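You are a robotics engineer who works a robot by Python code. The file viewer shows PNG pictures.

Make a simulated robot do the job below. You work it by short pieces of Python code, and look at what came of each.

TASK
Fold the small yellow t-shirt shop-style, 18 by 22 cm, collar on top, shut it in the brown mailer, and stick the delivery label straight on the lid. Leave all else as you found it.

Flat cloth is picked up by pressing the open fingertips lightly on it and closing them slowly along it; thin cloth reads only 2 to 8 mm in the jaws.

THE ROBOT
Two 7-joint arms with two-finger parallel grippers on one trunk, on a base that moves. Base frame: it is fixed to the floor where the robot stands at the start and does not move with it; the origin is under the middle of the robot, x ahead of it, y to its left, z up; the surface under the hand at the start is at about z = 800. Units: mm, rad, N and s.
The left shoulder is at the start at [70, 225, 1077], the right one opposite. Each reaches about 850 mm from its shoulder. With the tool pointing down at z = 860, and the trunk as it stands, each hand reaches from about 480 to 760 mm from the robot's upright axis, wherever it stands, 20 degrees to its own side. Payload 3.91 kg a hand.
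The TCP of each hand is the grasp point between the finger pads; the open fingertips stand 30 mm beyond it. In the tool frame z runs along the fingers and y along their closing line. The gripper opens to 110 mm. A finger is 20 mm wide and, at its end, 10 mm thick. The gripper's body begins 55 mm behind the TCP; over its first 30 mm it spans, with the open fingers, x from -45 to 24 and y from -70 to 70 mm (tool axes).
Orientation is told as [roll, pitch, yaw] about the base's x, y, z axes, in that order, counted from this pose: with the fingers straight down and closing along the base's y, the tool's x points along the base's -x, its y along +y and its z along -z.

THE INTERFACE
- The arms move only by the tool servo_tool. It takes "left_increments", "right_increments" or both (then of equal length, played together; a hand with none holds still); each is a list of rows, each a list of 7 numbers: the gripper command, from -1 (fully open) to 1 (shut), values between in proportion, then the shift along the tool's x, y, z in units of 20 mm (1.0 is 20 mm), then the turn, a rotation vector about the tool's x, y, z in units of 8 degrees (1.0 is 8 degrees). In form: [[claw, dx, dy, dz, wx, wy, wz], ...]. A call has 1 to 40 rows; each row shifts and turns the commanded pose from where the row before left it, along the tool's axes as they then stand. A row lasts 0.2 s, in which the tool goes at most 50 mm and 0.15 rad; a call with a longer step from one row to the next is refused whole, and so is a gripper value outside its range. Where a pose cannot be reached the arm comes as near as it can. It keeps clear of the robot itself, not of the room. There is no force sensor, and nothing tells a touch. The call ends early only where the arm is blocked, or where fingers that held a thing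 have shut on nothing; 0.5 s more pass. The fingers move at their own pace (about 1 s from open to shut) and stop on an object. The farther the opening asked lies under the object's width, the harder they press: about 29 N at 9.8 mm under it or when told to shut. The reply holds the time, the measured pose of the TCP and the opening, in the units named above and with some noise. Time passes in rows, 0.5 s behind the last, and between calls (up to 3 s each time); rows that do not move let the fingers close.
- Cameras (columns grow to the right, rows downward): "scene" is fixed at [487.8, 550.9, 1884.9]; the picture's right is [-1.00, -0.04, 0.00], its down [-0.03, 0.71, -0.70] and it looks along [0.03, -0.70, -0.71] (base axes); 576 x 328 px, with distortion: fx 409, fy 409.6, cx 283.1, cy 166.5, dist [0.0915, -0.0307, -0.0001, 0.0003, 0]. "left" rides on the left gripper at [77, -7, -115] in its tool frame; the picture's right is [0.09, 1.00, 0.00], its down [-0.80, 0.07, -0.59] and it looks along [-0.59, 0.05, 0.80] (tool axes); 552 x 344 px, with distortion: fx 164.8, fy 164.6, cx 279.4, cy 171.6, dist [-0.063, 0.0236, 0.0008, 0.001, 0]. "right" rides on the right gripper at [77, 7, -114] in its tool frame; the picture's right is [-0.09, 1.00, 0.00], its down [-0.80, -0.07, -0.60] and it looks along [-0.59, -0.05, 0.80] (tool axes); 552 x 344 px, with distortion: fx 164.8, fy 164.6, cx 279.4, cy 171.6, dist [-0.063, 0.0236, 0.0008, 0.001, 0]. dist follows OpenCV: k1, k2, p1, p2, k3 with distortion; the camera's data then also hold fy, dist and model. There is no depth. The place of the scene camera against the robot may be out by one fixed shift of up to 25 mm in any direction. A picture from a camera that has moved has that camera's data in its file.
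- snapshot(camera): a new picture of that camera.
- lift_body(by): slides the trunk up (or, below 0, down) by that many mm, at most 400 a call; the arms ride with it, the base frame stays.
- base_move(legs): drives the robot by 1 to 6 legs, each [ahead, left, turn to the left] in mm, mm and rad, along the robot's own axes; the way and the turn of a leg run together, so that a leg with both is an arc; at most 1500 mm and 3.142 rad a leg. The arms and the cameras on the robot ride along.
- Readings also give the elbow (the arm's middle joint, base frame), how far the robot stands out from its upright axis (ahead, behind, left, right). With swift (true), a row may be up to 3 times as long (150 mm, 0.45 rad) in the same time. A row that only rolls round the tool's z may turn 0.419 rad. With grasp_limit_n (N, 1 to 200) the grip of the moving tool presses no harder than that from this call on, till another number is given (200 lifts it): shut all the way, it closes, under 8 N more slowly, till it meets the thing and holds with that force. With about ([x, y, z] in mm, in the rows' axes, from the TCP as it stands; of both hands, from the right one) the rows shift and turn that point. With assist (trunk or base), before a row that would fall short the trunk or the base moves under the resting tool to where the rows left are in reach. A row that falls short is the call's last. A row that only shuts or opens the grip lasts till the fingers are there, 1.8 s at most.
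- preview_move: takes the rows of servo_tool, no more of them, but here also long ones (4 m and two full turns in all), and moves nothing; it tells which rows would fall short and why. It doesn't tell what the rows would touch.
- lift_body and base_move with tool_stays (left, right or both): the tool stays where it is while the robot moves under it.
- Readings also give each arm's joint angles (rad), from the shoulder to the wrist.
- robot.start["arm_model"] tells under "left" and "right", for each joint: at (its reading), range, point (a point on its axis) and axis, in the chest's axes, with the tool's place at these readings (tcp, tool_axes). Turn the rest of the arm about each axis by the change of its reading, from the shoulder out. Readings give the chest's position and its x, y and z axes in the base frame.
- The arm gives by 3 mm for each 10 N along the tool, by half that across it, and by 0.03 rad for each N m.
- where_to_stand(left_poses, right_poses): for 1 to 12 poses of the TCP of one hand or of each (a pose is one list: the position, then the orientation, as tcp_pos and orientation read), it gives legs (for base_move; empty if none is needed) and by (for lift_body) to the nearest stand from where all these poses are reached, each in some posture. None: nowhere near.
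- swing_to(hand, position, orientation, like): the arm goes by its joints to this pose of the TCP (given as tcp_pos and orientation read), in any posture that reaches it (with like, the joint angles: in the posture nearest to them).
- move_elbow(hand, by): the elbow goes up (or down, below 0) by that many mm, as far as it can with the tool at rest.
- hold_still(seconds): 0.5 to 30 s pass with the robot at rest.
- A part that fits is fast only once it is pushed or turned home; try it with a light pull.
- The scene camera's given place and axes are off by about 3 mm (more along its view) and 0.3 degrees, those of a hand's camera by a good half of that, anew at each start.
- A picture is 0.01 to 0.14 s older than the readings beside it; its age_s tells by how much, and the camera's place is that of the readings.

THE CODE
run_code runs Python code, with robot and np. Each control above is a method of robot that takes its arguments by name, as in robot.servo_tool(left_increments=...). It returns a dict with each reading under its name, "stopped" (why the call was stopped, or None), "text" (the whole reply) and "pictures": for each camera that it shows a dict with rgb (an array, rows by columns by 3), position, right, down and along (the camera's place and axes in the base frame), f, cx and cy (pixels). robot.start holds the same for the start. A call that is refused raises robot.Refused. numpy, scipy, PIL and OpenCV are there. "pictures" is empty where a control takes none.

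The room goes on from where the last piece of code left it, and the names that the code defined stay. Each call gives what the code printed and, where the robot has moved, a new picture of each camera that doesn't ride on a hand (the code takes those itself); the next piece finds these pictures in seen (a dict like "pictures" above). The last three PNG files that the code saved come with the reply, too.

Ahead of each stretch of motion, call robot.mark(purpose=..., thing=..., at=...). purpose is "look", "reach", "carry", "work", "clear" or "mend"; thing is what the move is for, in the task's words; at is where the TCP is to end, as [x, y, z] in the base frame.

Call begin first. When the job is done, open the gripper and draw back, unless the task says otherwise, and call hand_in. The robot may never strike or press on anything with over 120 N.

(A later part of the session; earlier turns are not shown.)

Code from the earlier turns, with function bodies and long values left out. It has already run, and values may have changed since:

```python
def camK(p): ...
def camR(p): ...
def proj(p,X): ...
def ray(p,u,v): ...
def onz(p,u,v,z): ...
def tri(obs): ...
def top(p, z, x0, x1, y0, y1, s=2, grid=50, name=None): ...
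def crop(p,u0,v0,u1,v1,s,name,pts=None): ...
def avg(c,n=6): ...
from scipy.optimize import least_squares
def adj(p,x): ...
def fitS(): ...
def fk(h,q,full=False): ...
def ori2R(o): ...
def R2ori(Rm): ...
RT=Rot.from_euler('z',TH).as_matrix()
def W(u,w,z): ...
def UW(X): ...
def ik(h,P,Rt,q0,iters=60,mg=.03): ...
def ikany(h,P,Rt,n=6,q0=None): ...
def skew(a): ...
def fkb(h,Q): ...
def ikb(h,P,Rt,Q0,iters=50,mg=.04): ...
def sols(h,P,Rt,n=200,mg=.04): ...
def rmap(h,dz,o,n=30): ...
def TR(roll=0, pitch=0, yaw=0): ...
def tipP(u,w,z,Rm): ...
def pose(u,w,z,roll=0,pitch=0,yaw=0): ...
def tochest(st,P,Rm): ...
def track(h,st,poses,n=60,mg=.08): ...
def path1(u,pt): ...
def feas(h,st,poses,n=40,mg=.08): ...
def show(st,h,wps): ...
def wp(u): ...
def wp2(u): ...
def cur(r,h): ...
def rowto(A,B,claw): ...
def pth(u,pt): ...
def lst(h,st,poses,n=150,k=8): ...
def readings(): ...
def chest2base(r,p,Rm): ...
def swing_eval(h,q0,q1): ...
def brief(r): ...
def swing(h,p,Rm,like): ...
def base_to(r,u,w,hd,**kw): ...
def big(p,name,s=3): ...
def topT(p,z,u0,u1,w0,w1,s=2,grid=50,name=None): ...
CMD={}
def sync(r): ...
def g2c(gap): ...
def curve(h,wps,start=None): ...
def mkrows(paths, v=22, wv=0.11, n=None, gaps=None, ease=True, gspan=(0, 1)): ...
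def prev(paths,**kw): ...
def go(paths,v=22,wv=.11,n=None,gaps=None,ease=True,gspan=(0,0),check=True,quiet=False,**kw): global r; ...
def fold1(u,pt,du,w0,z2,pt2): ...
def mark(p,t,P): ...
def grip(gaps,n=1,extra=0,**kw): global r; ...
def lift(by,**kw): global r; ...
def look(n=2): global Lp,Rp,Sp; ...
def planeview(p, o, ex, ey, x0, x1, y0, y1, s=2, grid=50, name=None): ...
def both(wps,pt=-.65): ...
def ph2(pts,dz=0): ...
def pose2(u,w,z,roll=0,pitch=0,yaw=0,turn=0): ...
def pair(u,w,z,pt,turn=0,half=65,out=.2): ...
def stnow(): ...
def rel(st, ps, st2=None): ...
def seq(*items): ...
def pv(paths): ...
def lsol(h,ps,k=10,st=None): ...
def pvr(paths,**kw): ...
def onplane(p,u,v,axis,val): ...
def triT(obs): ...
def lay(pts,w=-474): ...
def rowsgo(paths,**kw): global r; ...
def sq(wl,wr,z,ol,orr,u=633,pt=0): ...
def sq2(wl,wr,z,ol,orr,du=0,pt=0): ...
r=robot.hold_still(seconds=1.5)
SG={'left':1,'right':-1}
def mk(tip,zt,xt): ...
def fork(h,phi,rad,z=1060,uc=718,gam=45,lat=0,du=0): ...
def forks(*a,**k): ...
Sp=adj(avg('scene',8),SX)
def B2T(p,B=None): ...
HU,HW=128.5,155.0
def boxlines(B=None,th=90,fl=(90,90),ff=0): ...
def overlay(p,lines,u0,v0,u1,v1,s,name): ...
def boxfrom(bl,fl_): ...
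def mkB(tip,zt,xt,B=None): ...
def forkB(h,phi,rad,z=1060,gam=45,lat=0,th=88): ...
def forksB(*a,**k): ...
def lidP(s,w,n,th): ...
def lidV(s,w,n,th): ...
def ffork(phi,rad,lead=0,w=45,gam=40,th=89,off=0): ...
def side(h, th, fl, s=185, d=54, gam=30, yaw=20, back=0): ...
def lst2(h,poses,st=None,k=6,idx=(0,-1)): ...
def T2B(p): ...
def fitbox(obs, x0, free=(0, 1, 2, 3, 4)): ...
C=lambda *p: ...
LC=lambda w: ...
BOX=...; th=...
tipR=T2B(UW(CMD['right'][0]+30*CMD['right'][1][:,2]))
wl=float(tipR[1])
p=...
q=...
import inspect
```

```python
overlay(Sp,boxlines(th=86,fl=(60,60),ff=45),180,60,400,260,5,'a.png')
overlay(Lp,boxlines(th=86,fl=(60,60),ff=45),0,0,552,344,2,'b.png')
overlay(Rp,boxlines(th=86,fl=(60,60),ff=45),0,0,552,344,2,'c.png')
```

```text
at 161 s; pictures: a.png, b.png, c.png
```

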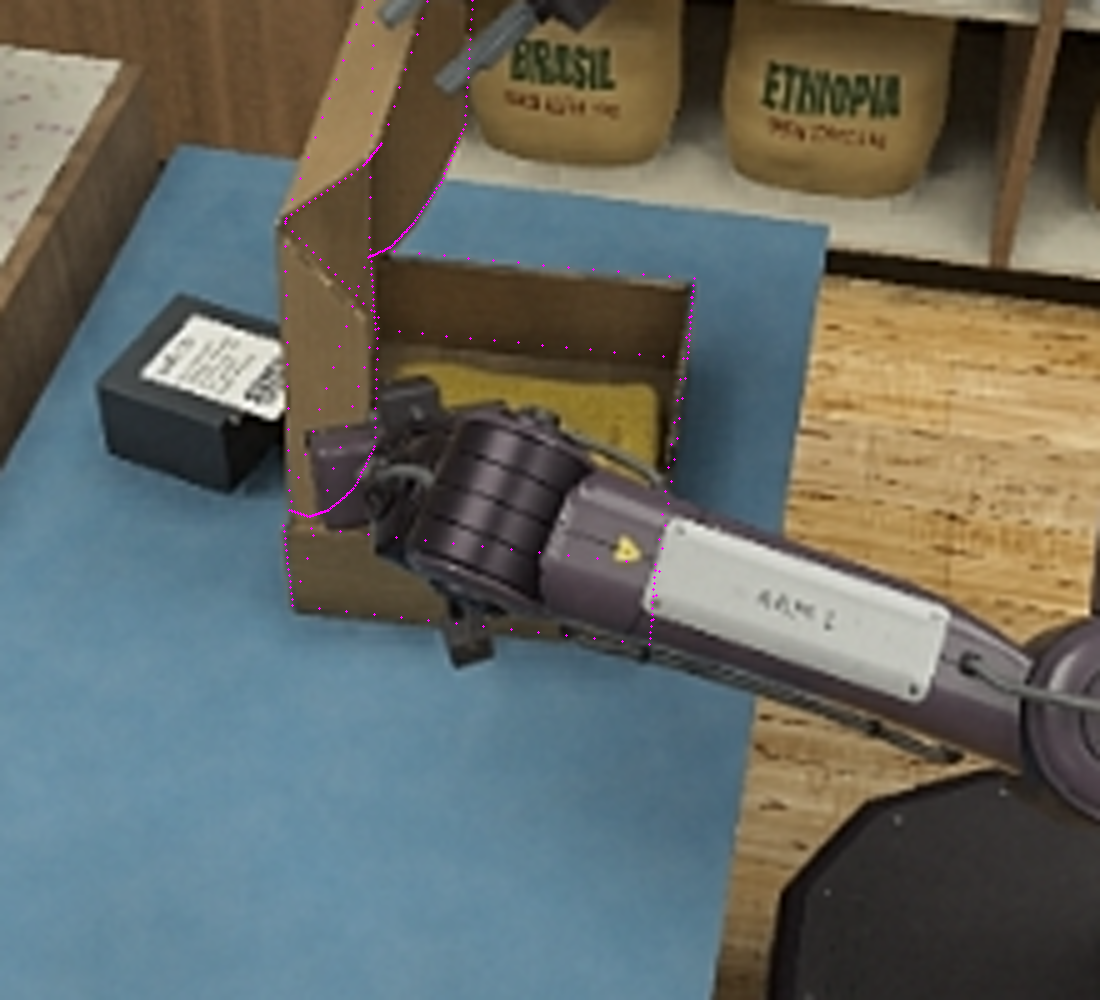

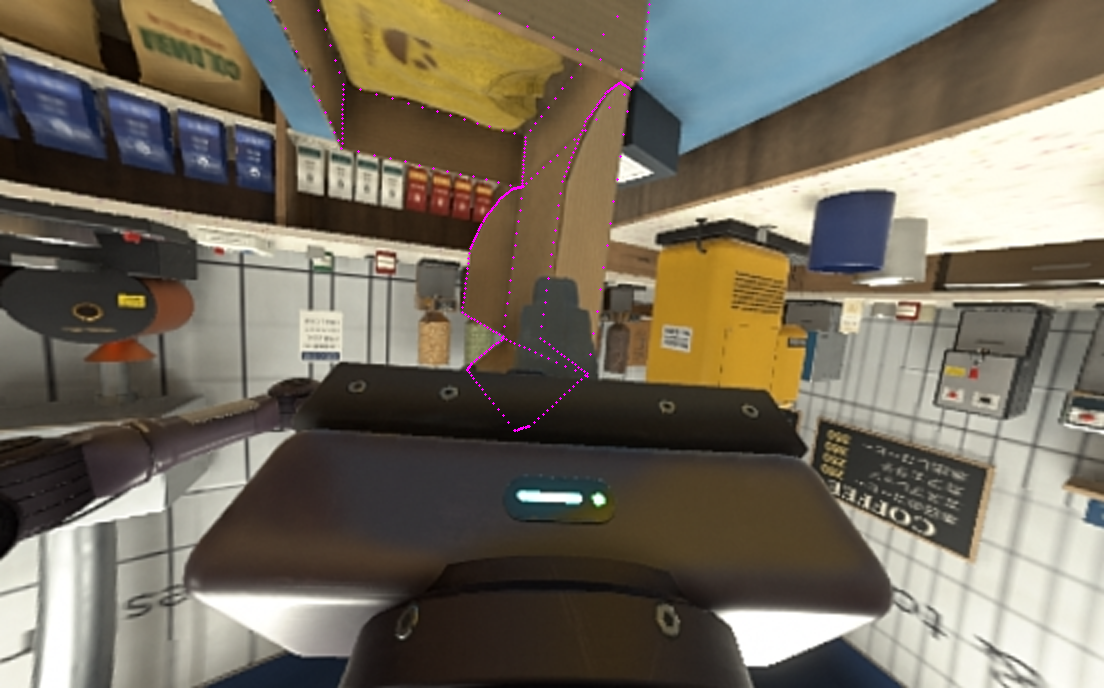

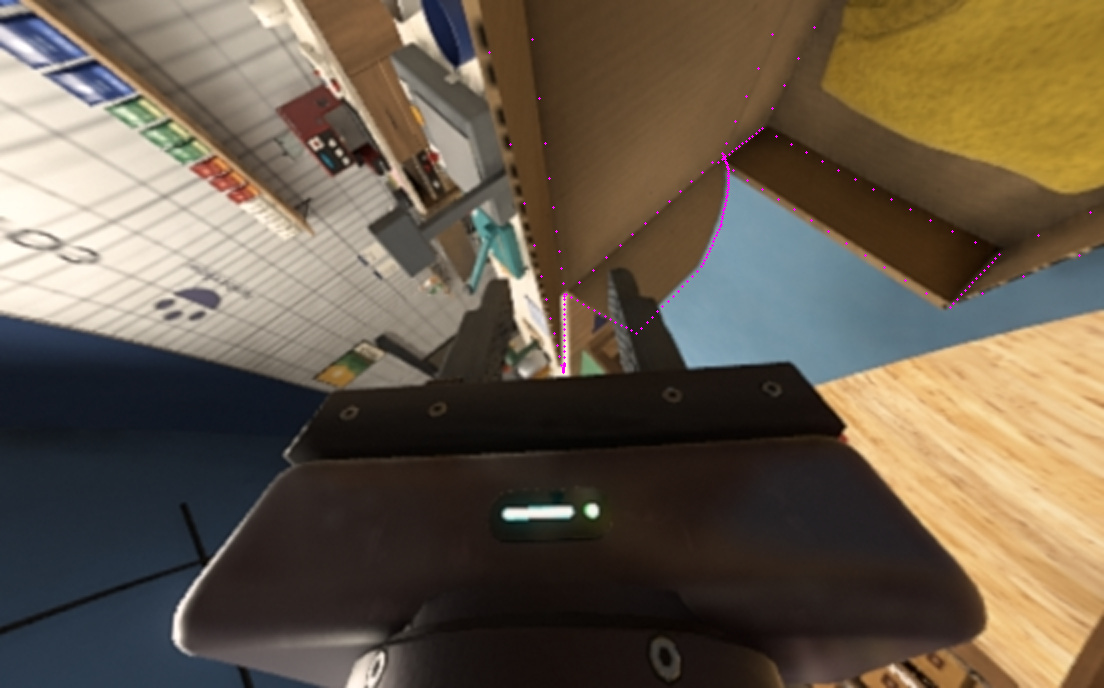

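```python
q={'right':[ffork(48,125,0,w=-90,gam=45,th=86), mkB([20,-235,1160],[0.45,0.6,-.66],[0,-.7,-.7]), side('right',86,45,back=45)], 'left':[CMD['left'],CMD['left'],side('left',86,45,back=45)]} if 'q' not in dir() else q
for h in q:
    for P,Rm in q[h]: print(h,T2B(UW(P+30*Rm[:,2])).round(0),(RT.T@Rm)[:,2].round(2),(RT.T@Rm)[:,0].round(2))
print(pvr(q,v=30,wv=.13,gaps={'right':0},gspan=(.35,.7)))
```

```text
right [  11.  -90. 1209.] [ 0.52  0.74 -0.44] [ 0.59 -0.68 -0.44]
right [  20. -235. 1160.] [ 0.41  0.73 -0.55] [-0.22 -0.51 -0.83]
right [  76. -230. 1066.] [ 0.25  0.83 -0.5 ] [-0.15 -0.48 -0.87]
left [  31.  240. 1068.] [ 0.37 -0.78 -0.5 ] [-0.21  0.45 -0.87]
left [  31.  240. 1068.] [ 0.37 -0.78 -0.5 ] [-0.21  0.45 -0.87]
left [  76.  230. 1066.] [ 0.34 -0.8  -0.5 ] [-0.2   0.46 -0.87]
every row is in reach
at 161 s; pictures: scene
```

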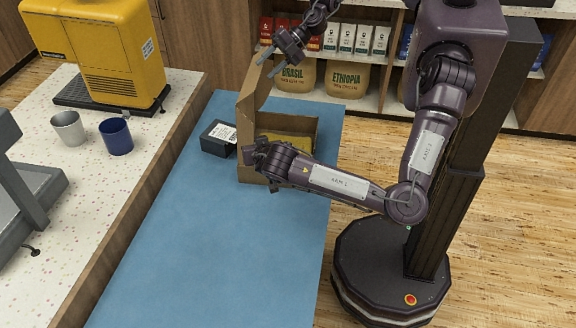

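```python
mark('reach','mailer side flaps',q['right'][-1][0])
go(q,v=30,wv=.13,gaps={'right':0},gspan=(.35,.7))
look(2)
overlay(Lp,boxlines(th=86,fl=(60,60),ff=45),0,0,552,344,2,'b.png')
overlay(Rp,boxlines(th=86,fl=(60,60),ff=45),0,0,552,344,2,'c.png')
```

```text
t 165.2 stopped None
 left tip(uwz) [ 679.4 -244.6 1065.1] ori [-0.   -1.05 -1.17] gap 0.0 q [ 0.55  0.9  -0.33  1.44 -1.25  0.3   0.54]
 right tip(uwz) [ 703.7 -703.6 1065.3] ori [ 0.   -1.04  1.27] gap 0.0 q [ 1.31  1.09 -1.52  1.35 -0.69  0.78  0.8 ]
 base uw [ 101.4 -472.7] hd 0.001 chest z 1334.1
at 165 s; pictures: scene, b.png, c.png
```

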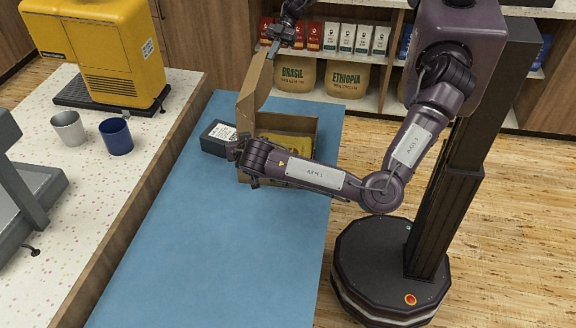

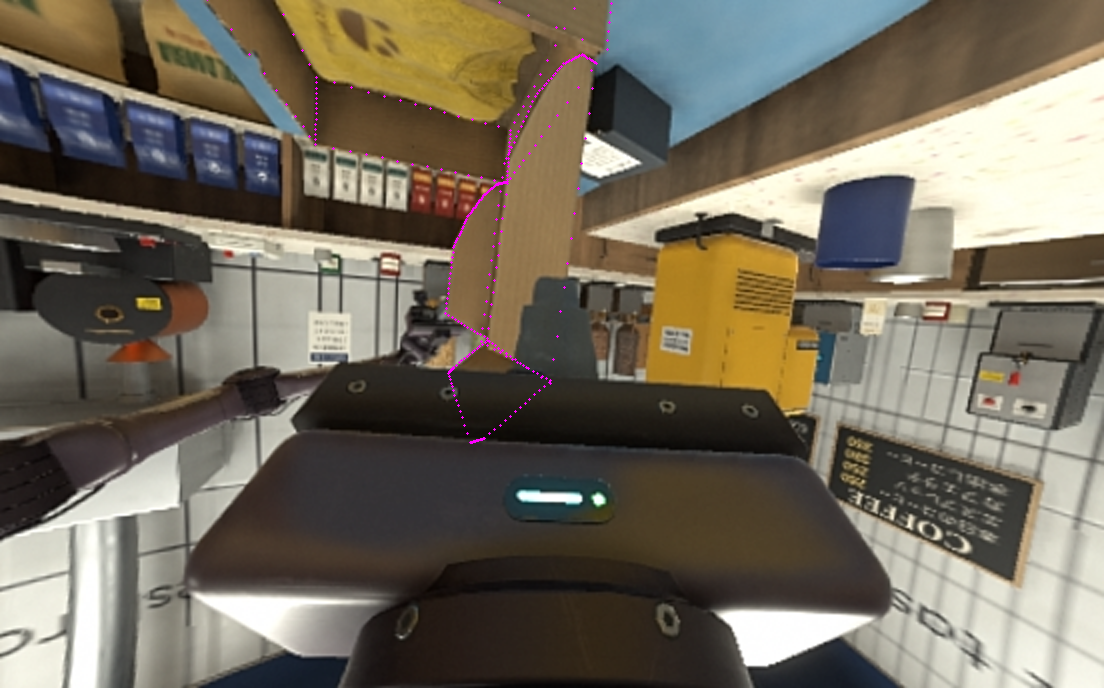

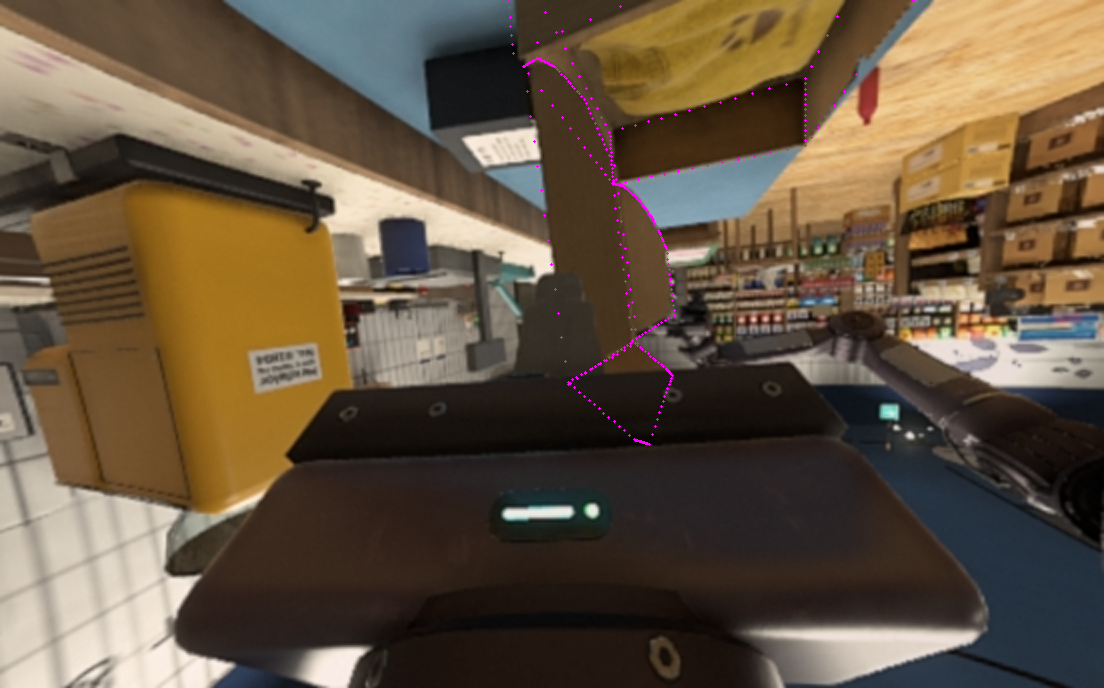

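```python
BOX=dict(u=614.5,w=-476.5,a=0.054)
B0=dict(BOX)
def sideS(h,th,fl,du=0,dw=0,da=0,**kw):
    global BOX
    old=BOX;BOX=dict(u=B0['u']+du,w=B0['w']+dw,a=B0['a']+da)
    try: return side(h,th,fl,**kw)
    finally: BOX=old
st1=[(86,60,0,8),(85,72,0,0),(83,86,-2,0),(80,95,-5,0),(72,96,-13,0),(62,96,-23,0)]
q1={h:[sideS(h,th,fl,du,back=b) for th,fl,du,b in st1] for h in ['left','right']}
print(pvr(q1,v=14,wv=.1))
st2=[(52,96,-31,0),(42,96,-37,0),(32,96,-41,0),(24,96,-42,0)]
q2={h:q1[h]+[sideS(h,th,fl,du,back=b) for th,fl,du,b in st2] for h in ['left','right']}
print(pvr(q2,v=20,wv=.1))
for P,Rm in q2['right']: print(UW(P+30*Rm[:,2]).round(0))
```

```text
every row is in reach
every row is in reach
[ 692. -655. 1065.]
[ 683. -637. 1064.]
[ 672. -624. 1061.]
[ 659. -616. 1057.]
[ 628. -617. 1043.]
[ 592. -618. 1022.]
[ 562. -619.  997.]
[ 539. -620.  968.]
[ 523. -621.  936.]
[ 516. -621.  910.]
at 165 s; pictures: scene
```

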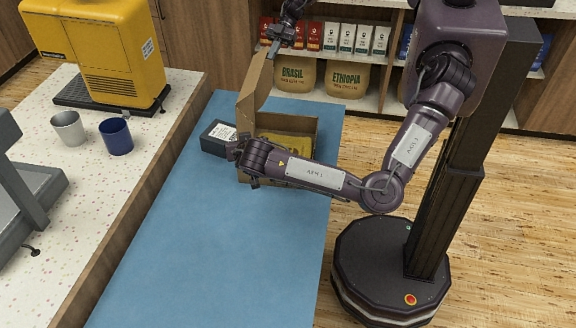

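```python
mark('work','mailer side flaps and lid',q1['right'][-1][0])
go(q1,v=14,wv=.1)
look(2)
Bt=dict(B0,u=B0['u']-23)
L_=boxlines(Bt,th=62,fl=(98,98),ff=45)
overlay(Sp,L_,180,60,400,260,5,'a.png')
overlay(Lp,L_,0,0,552,344,2,'b.png')
overlay(Rp,L_,0,0,552,344,2,'c.png')
```

```text
t 169.2 stopped None
 left tip(uwz) [ 576.8 -335.7 1021.7] ori [ 0.   -1.05 -1.17] gap 0.0 q [ 0.06  0.91 -0.18  1.93 -0.99  0.13  0.68]
 right tip(uwz) [ 591.5 -617.7 1021.9] ori [ 0.   -1.04  1.27] gap 0.0 q [ 1.03  1.28 -1.45  1.87 -0.44  0.45  0.92]
 base uw [ 101.4 -472.7] hd 0.001 chest z 1334.1
at 169 s; pictures: scene, a.png, b.png, c.png
```

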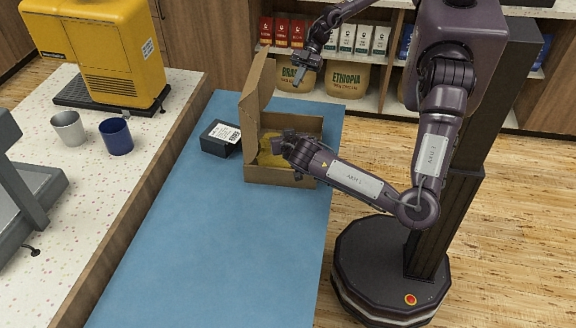

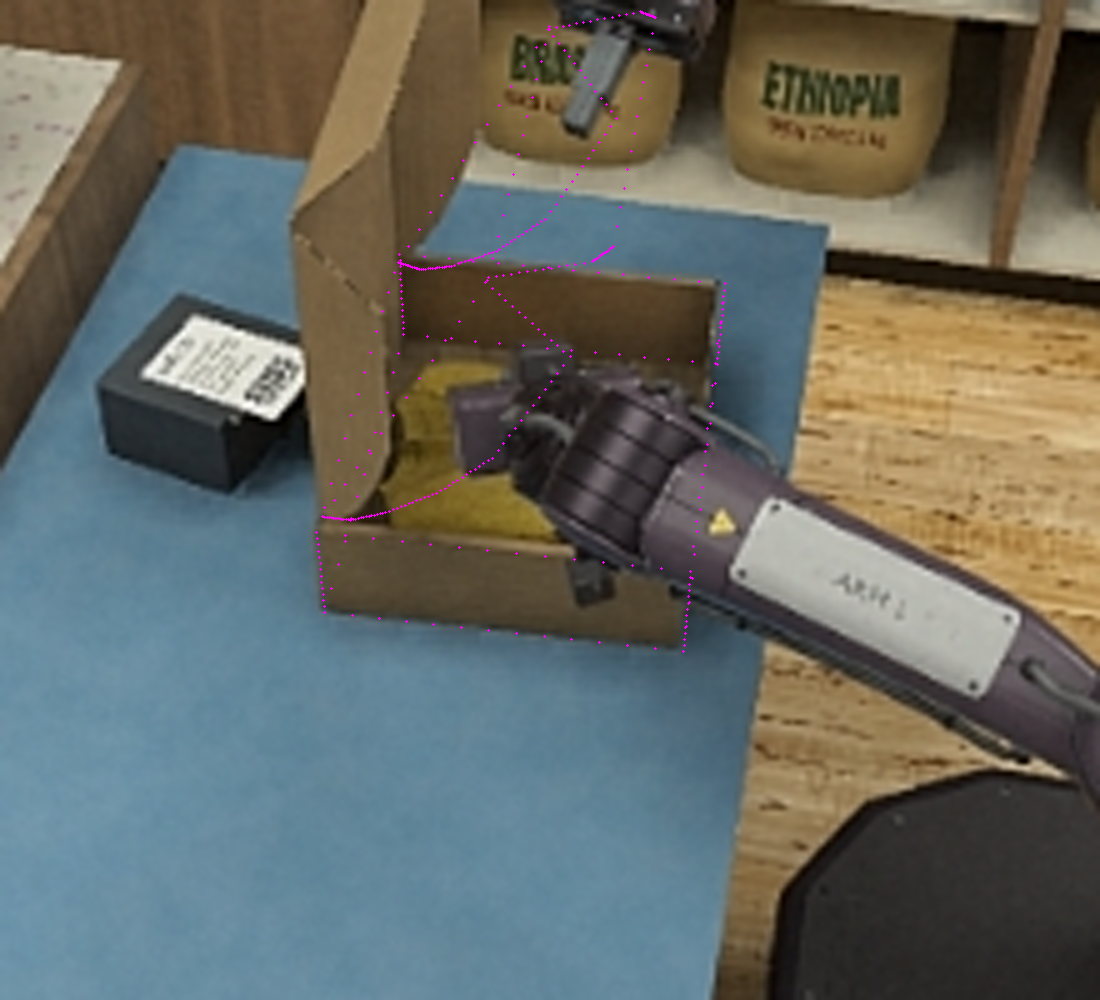

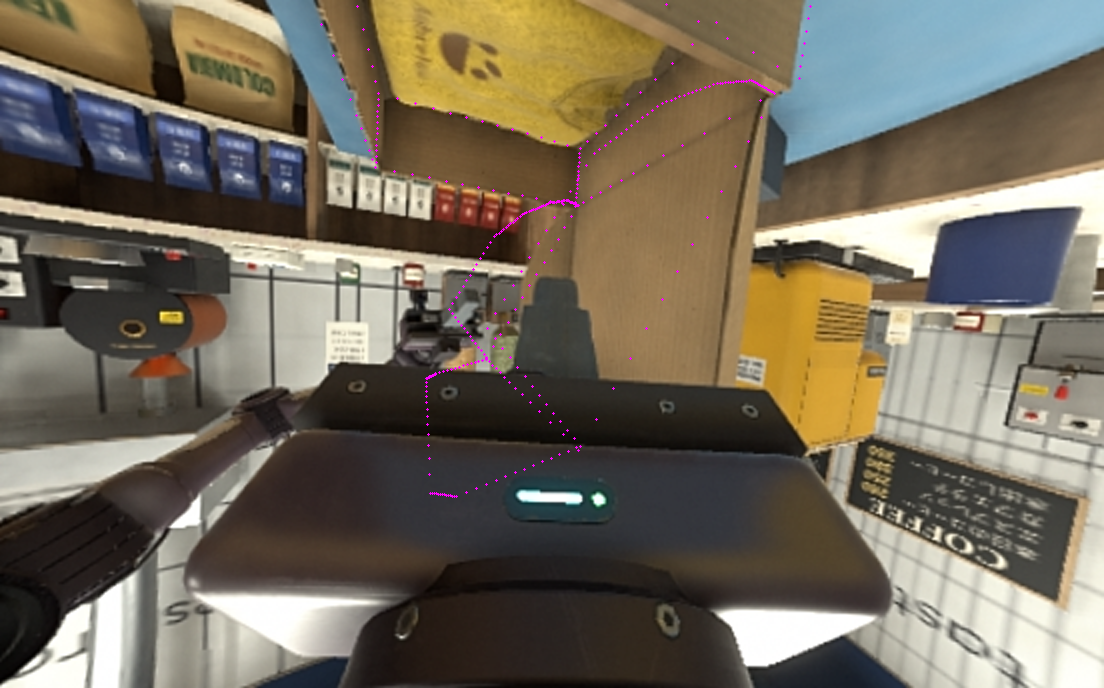

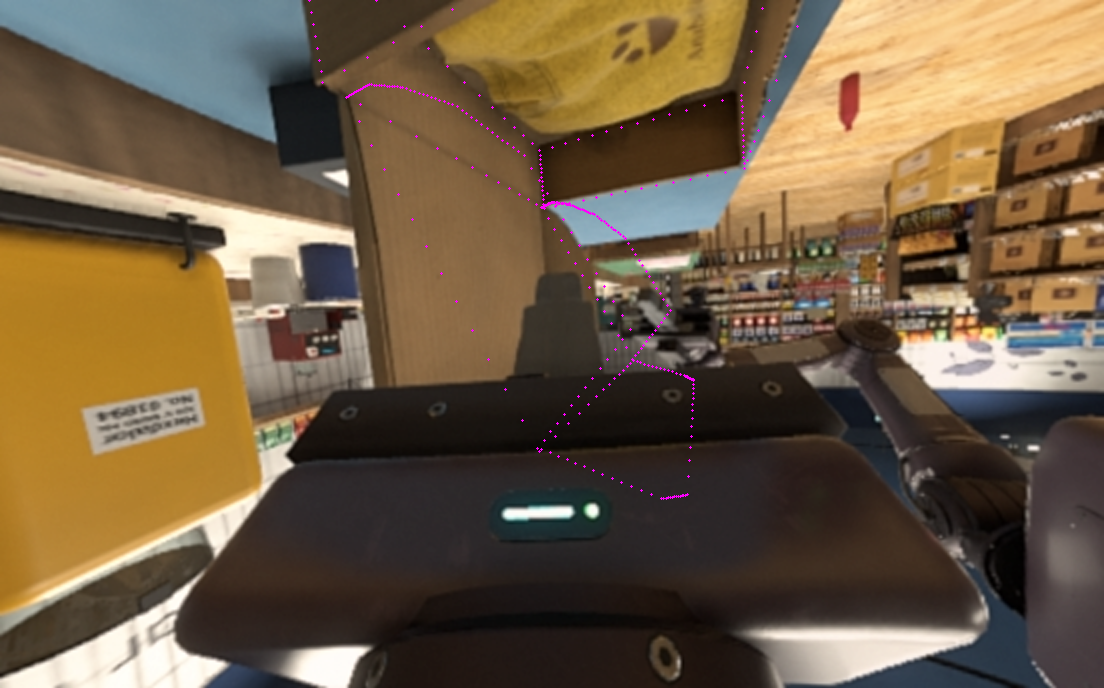

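```python
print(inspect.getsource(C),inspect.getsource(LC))
s5=lambda x,y:(180+x/5-.5,60+y/5-.5)
h2=lambda x,y:(x/2-.5,y/2-.5)
obs=[(Sp,C(HU,HW,800),*s5(322,607)),(Sp,C(-HU,HW,800),*s5(678,647)),(Sp,C(-HU,-HW,882),*s5(720,283)),(Sp,LC(142),*s5(293,218)),
(Lp,C(HU,HW,882),*h2(793,88)),(Lp,C(-HU,-HW,882),*h2(380,165)),(Rp,C(HU,-HW,882),*h2(322,80)),(Rp,C(-HU,HW,882),*h2(744,166))]
B1,th1,_=fitbox(obs,[594,-476,.05,88,45],free=(0,1,2,3))
L_=boxlines(B1,th=th1,fl=(60,60),ff=45)
overlay(Sp,L_,180,30,400,230,5,'a.png')
overlay(Lp,L_,0,0,552,344,2,'b.png')
overlay(Rp,L_,0,0,552,344,2,'c.png')
```

```text
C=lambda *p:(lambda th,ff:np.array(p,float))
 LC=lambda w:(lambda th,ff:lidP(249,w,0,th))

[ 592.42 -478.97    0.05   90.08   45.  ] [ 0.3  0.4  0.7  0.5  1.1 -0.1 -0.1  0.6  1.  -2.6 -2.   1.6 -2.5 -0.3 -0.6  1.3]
at 169 s; pictures: a.png, b.png, c.png
```

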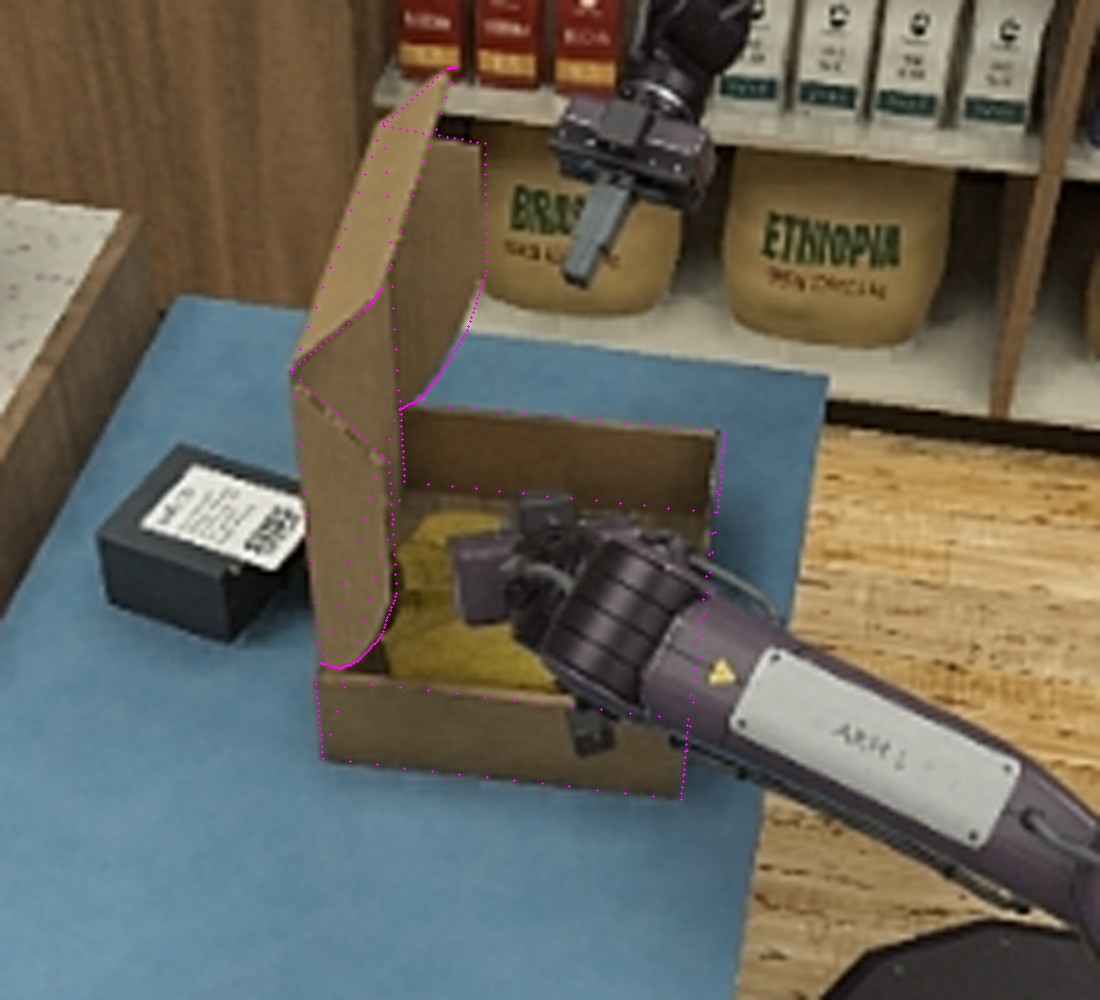

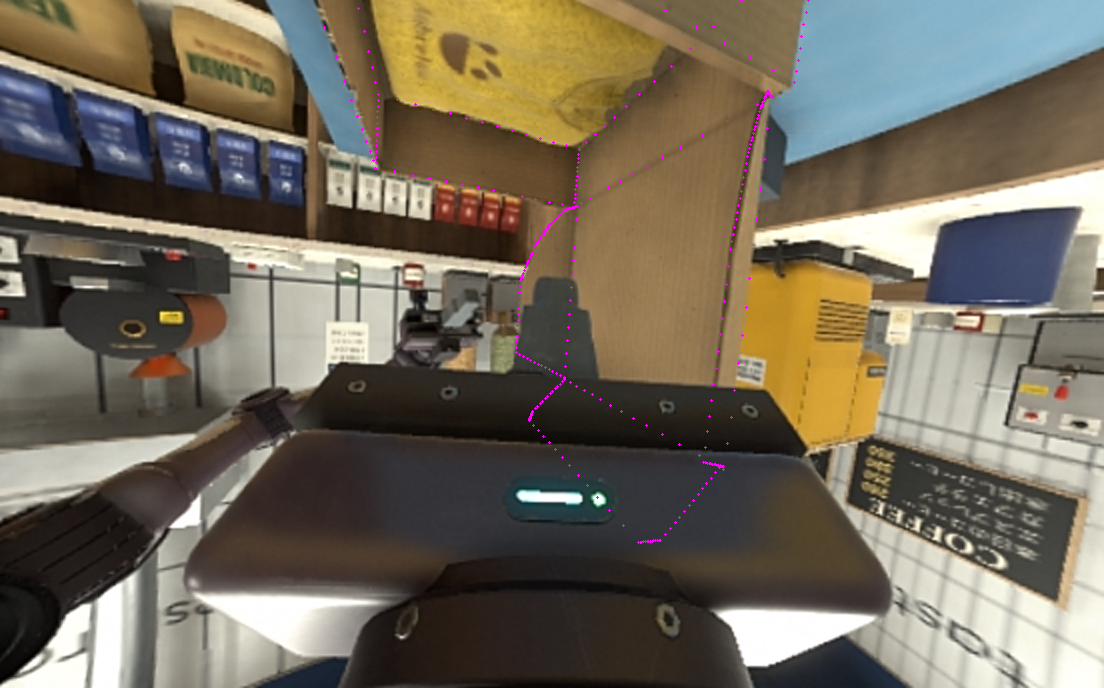

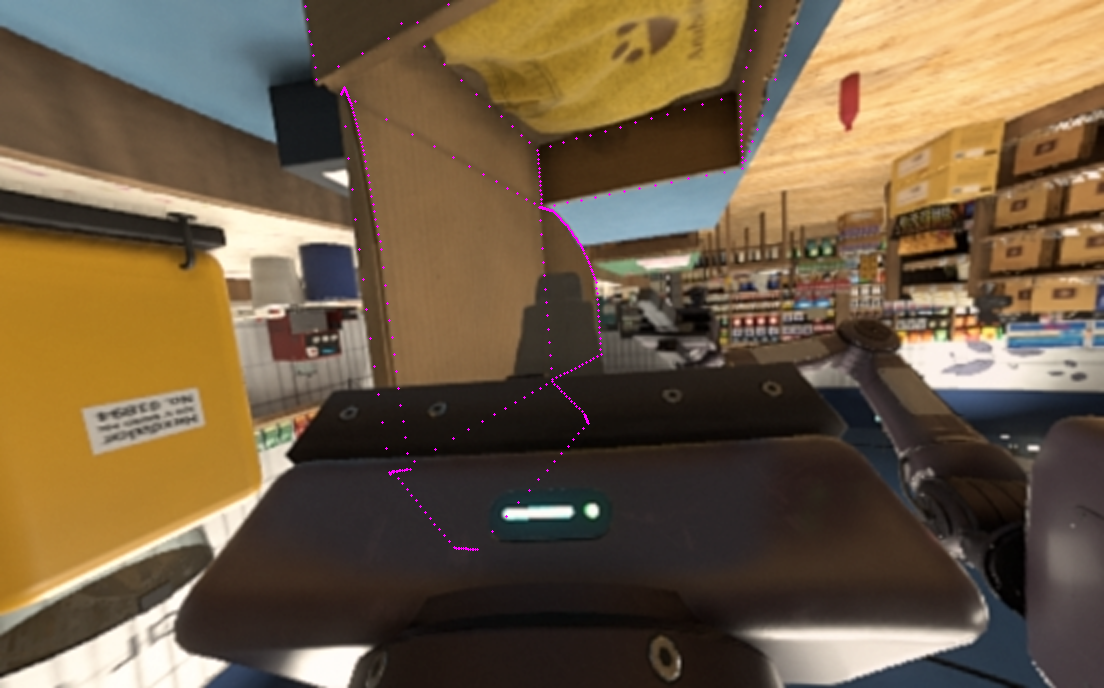

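```python
BOX=dict(u=593.0,w=-477.5,a=0.05);B0=dict(BOX)
def corner(h,th,fl,nl=-3,s=188,g=62,a=20,b=30,du=0,back=0,tho=None,B=None):
    B=dict(B or BOX);B['u']+=du
    a=np.radians(a);b=np.radians(b);sg=SG[h];tho=th if tho is None else tho
    nf=nl+g*np.cos(a);wf=143.5+nf/np.tan(np.radians(fl))+10*np.cos(a)*np.sin(b)+back
    tip=lidP(s,sg*(wf-g/2*np.sin(a)),nf-g/2*np.cos(a),th)
    d=lidV(0,-sg*np.cos(a),np.sin(a),tho);e=lidV(1,0,0,tho)
    return mkB(tip,d*np.cos(b)-e*np.sin(b),-d*np.sin(b)-e*np.cos(b),B)
def outp(h):
    P,Rm=CMD[h];return P,Rm
qa={}
for h in ['left','right']:
    sg=SG[h]
    mid=mkB([25,sg*222,1050],[0.1,-sg*.85,-.5],[-.06,sg*.5,-.86])
    qa[h]=[mid,corner(h,90,60,nl=-12,back=28)]
print(pvr(qa,v=26,wv=.12,gaps={'left':62,'right':62},gspan=(.4,.9)))
def stage(lst,**kw): return {h:[corner(h,th,fl,nl=nl,du=du,**kw) for th,fl,nl,du in lst] for h in ['left','right']}
qb=stage([(90,62,-12,0),(90,80,-12,0),(89,98,-10,0),(84,99,-3,0),(74,99,-3,-2),(62,99,-3,-4)])
qc=stage([(50,99,-3,-6),(38,99,-3,-8),(24,99,-3,-8)])
allq={h:qa[h]+qb[h]+qc[h] for h in qa}
print(pvr(allq,v=30,wv=.14))
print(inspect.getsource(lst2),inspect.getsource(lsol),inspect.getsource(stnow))
```

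```text
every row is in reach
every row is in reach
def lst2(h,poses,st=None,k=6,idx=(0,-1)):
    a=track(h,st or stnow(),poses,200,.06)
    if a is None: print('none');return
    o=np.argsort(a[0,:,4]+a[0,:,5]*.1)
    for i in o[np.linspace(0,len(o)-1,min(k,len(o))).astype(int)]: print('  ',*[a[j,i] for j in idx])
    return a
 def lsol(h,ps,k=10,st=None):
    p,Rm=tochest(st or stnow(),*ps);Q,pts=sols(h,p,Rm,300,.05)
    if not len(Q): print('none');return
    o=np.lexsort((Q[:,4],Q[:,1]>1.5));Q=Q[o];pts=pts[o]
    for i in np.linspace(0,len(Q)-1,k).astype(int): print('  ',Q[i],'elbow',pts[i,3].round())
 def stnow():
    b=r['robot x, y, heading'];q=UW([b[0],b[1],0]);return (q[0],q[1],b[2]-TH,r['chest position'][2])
at 169 s; pictures: scene
```

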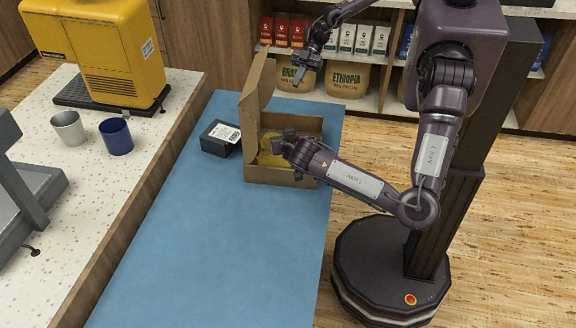

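```python
mark('mend','mailer lid and side flaps',qa['right'][-1][0])
go(qa,v=26,wv=.12,gaps={'left':62,'right':62},gspan=(.4,.9))
look(2)
L_=boxlines(BOX,th=90,fl=(60,60),ff=45)
overlay(Lp,L_,0,0,552,344,2,'b.png')
overlay(Rp,L_,0,0,552,344,2,'c.png')
```

```text
t 172.9 stopped None
 left tip(uwz) [ 692.9 -279.  1071. ] ori [-0.   -1.05 -1.87] gap 62.3 q [ 1.6   0.4  -2.3   0.57 -1.09  1.65  0.05]
 right tip(uwz) [ 710.8 -664.1 1071.2] ori [ 0.   -1.05  1.97] gap 62.3 q [ 1.56  0.35 -2.39  0.45 -0.62  1.78  0.42]
 base uw [ 101.4 -472.7] hd 0.001 chest z 1334.6
at 173 s; pictures: scene, b.png, c.png
```

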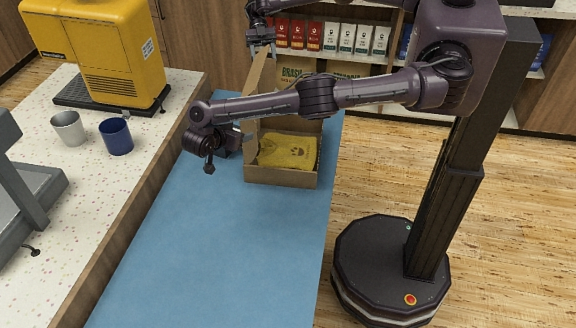

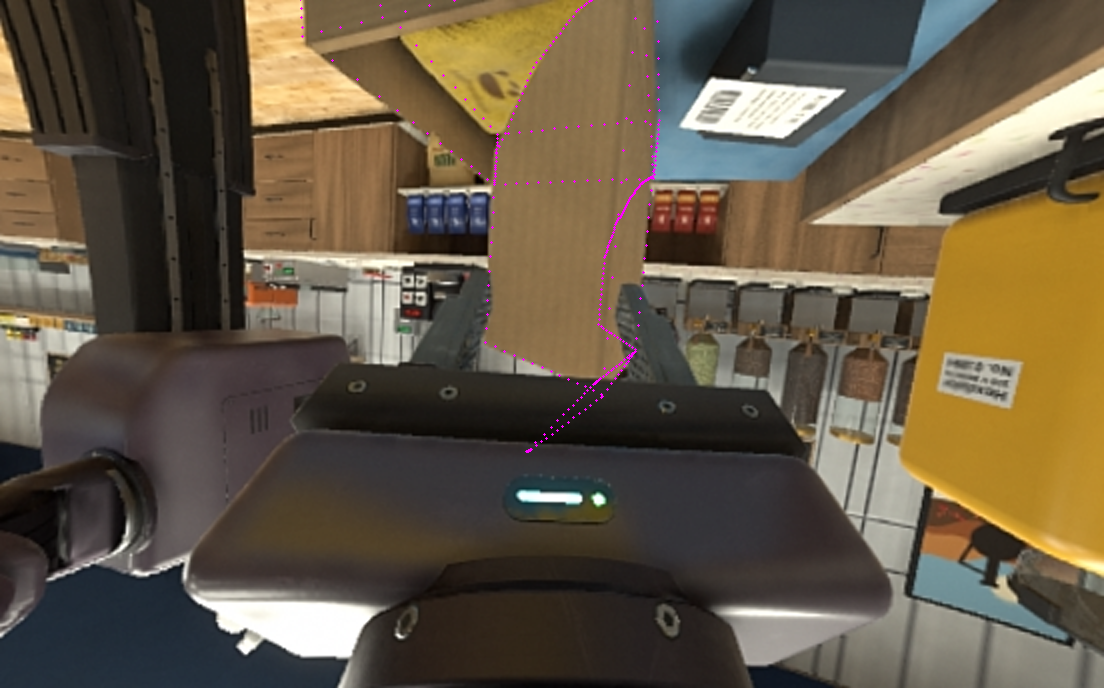

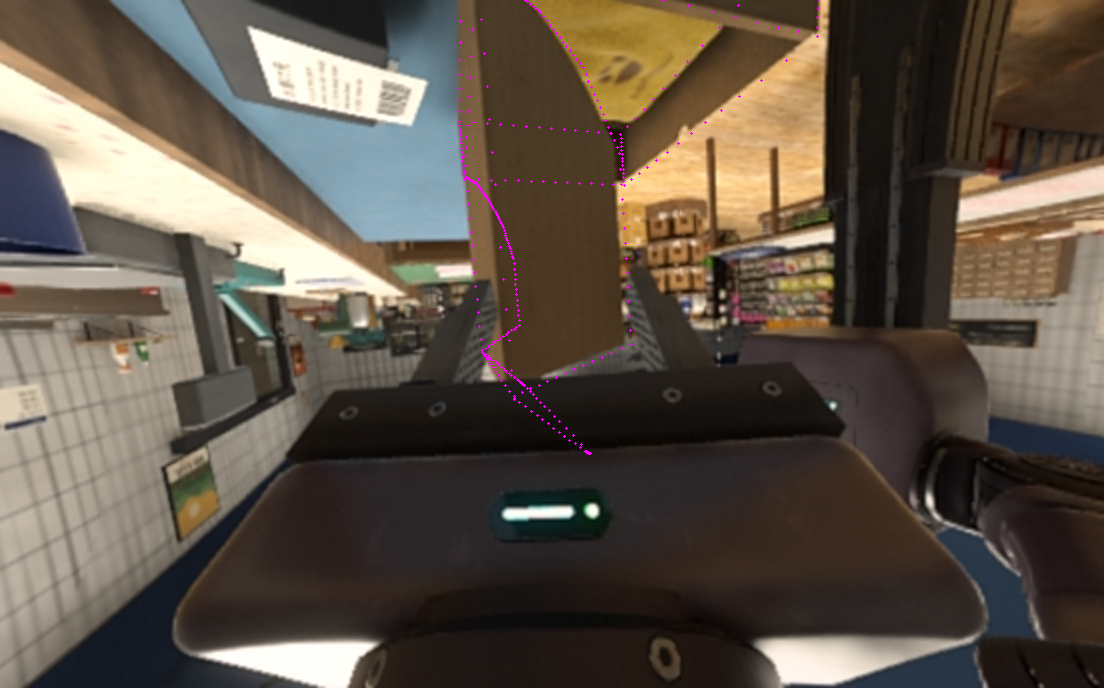

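```python
qb=stage([(90,62,-14,0),(90,80,-13,0),(89,98,-10,0),(84,99,-3,0),(74,99,-3,-2),(62,99,-3,-4)])
mark('work','mailer lid and side flaps',qb['right'][-1][0])
go(qb,v=14,wv=.08)
look(2)
Bt=dict(BOX,u=BOX['u']-4)
L_=boxlines(Bt,th=62,fl=(99,99),ff=45)
overlay(Sp,L_,180,30,400,230,5,'a.png')
overlay(Lp,L_,0,0,552,344,2,'b.png')
overlay(Rp,L_,0,0,552,344,2,'c.png')
```

```text
t 176.2 stopped None
 left tip(uwz) [ 600.2 -342.2 1045.5] ori [ 0.64 -0.76 -2.39] gap 60.8 q [ 1.18  1.07 -1.37  1.66 -0.88  0.59  0.13]
 right tip(uwz) [ 611.6 -609.2 1046.9] ori [-0.64 -0.76  2.49] gap 61.2 q [ 1.56  1.   -1.88  1.56 -0.69  0.81  0.16]
 base uw [ 101.4 -472.7] hd 0.001 chest z 1334.3
at 176 s; pictures: scene, a.png, b.png, c.png
```

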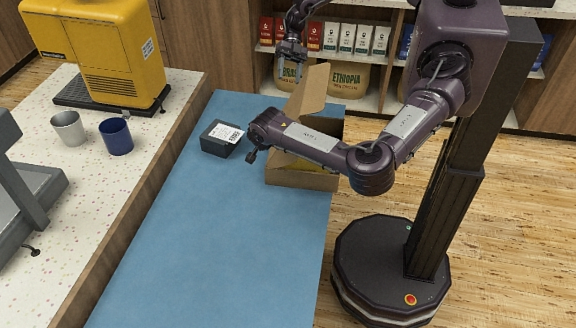

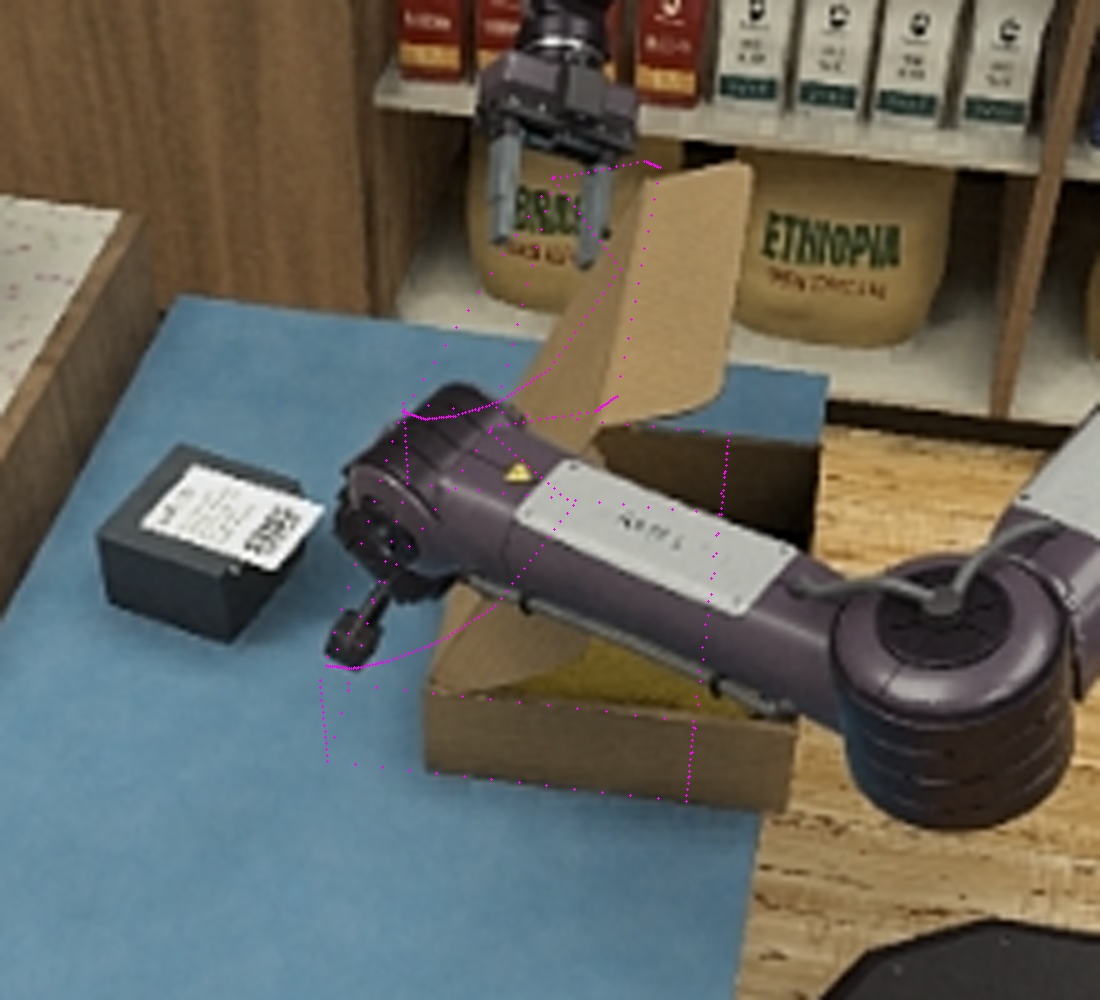

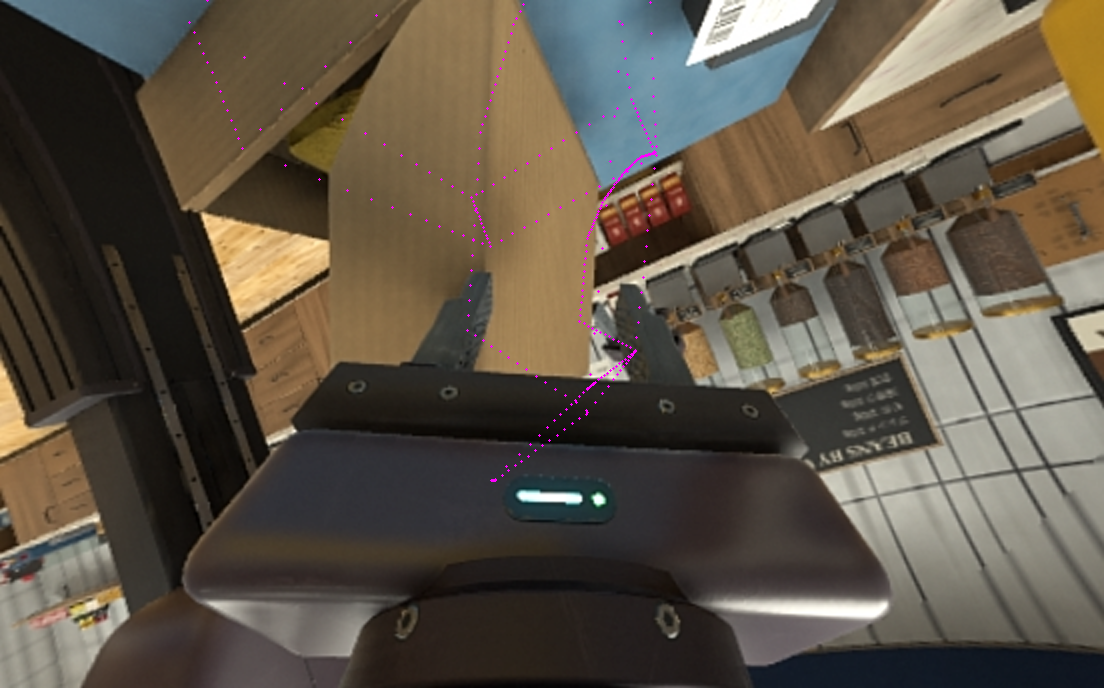

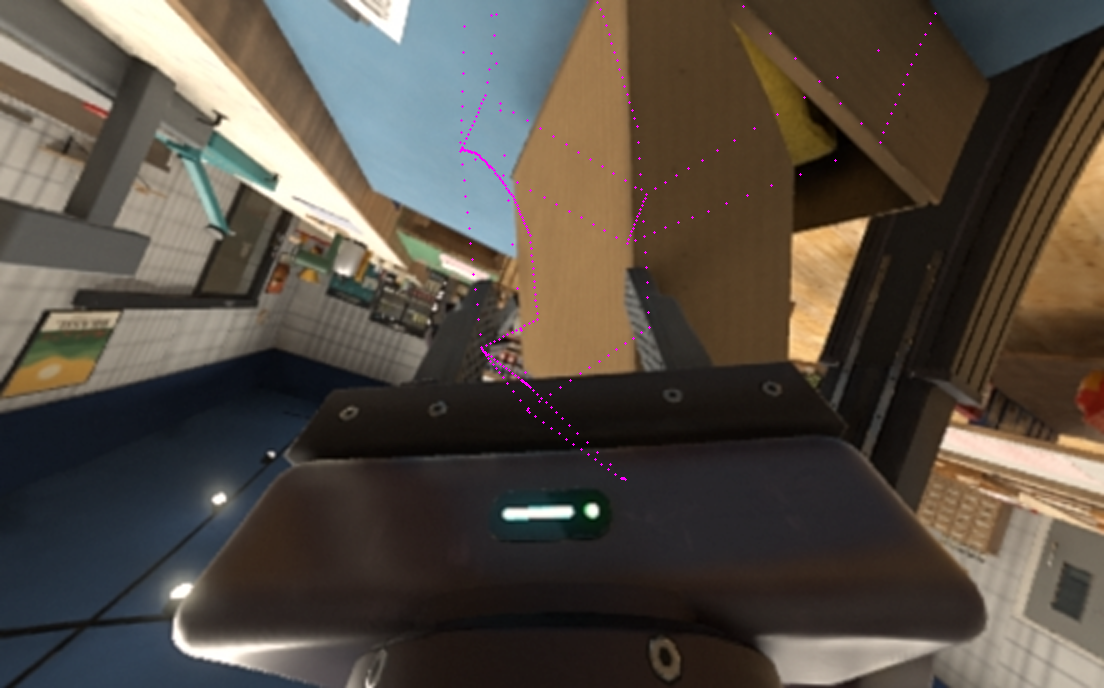

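```python
for h in ['left','right']:
    P,Rm=CMD[h];print(h,'cmd',UW(P+30*Rm[:,2]).round(1))
s5=lambda x,y:(180+x/5-.5,30+y/5-.5)
obs=[(Sp,C(HU,HW,800),*s5(427,769)),(Sp,C(-HU,HW,800),*s5(787,811)),(Sp,C(-HU,-HW,882),*s5(820,440)),(Sp,LC(-142),*s5(644,180)),
(Lp,C(-HU,HW,882),*h2(183,208)),(Lp,C(-HU,HW,800),*h2(135,90)),(Rp,C(-HU,-HW,882),*h2(939,203)),(Rp,C(-HU,-HW,800),*h2(988,85))]
B1,th1,_=fitbox(obs,[520,-476,.05,65,45],free=(0,1,2,3))
L_=boxlines(B1,th=th1,fl=(70,70),ff=45)
overlay(Sp,L_,180,30,400,230,5,'a.png')
overlay(Lp,L_,0,0,552,344,2,'b.png')
overlay(Rp,L_,0,0,552,344,2,'c.png')
```

```text
left cmd [ 598.2 -348.  1037.7]
right cmd [ 611.1 -605.4 1037.7]
[ 518.72 -480.87    0.05   63.91   45.  ] [-0.5  0.6 -0.   0.5  0.1  0.5  0.1 -0.2 -0.3 -1.6 -0.5  0.7  0.  -1.   0.8  0.2]
at 176 s; pictures: a.png, b.png, c.png
```

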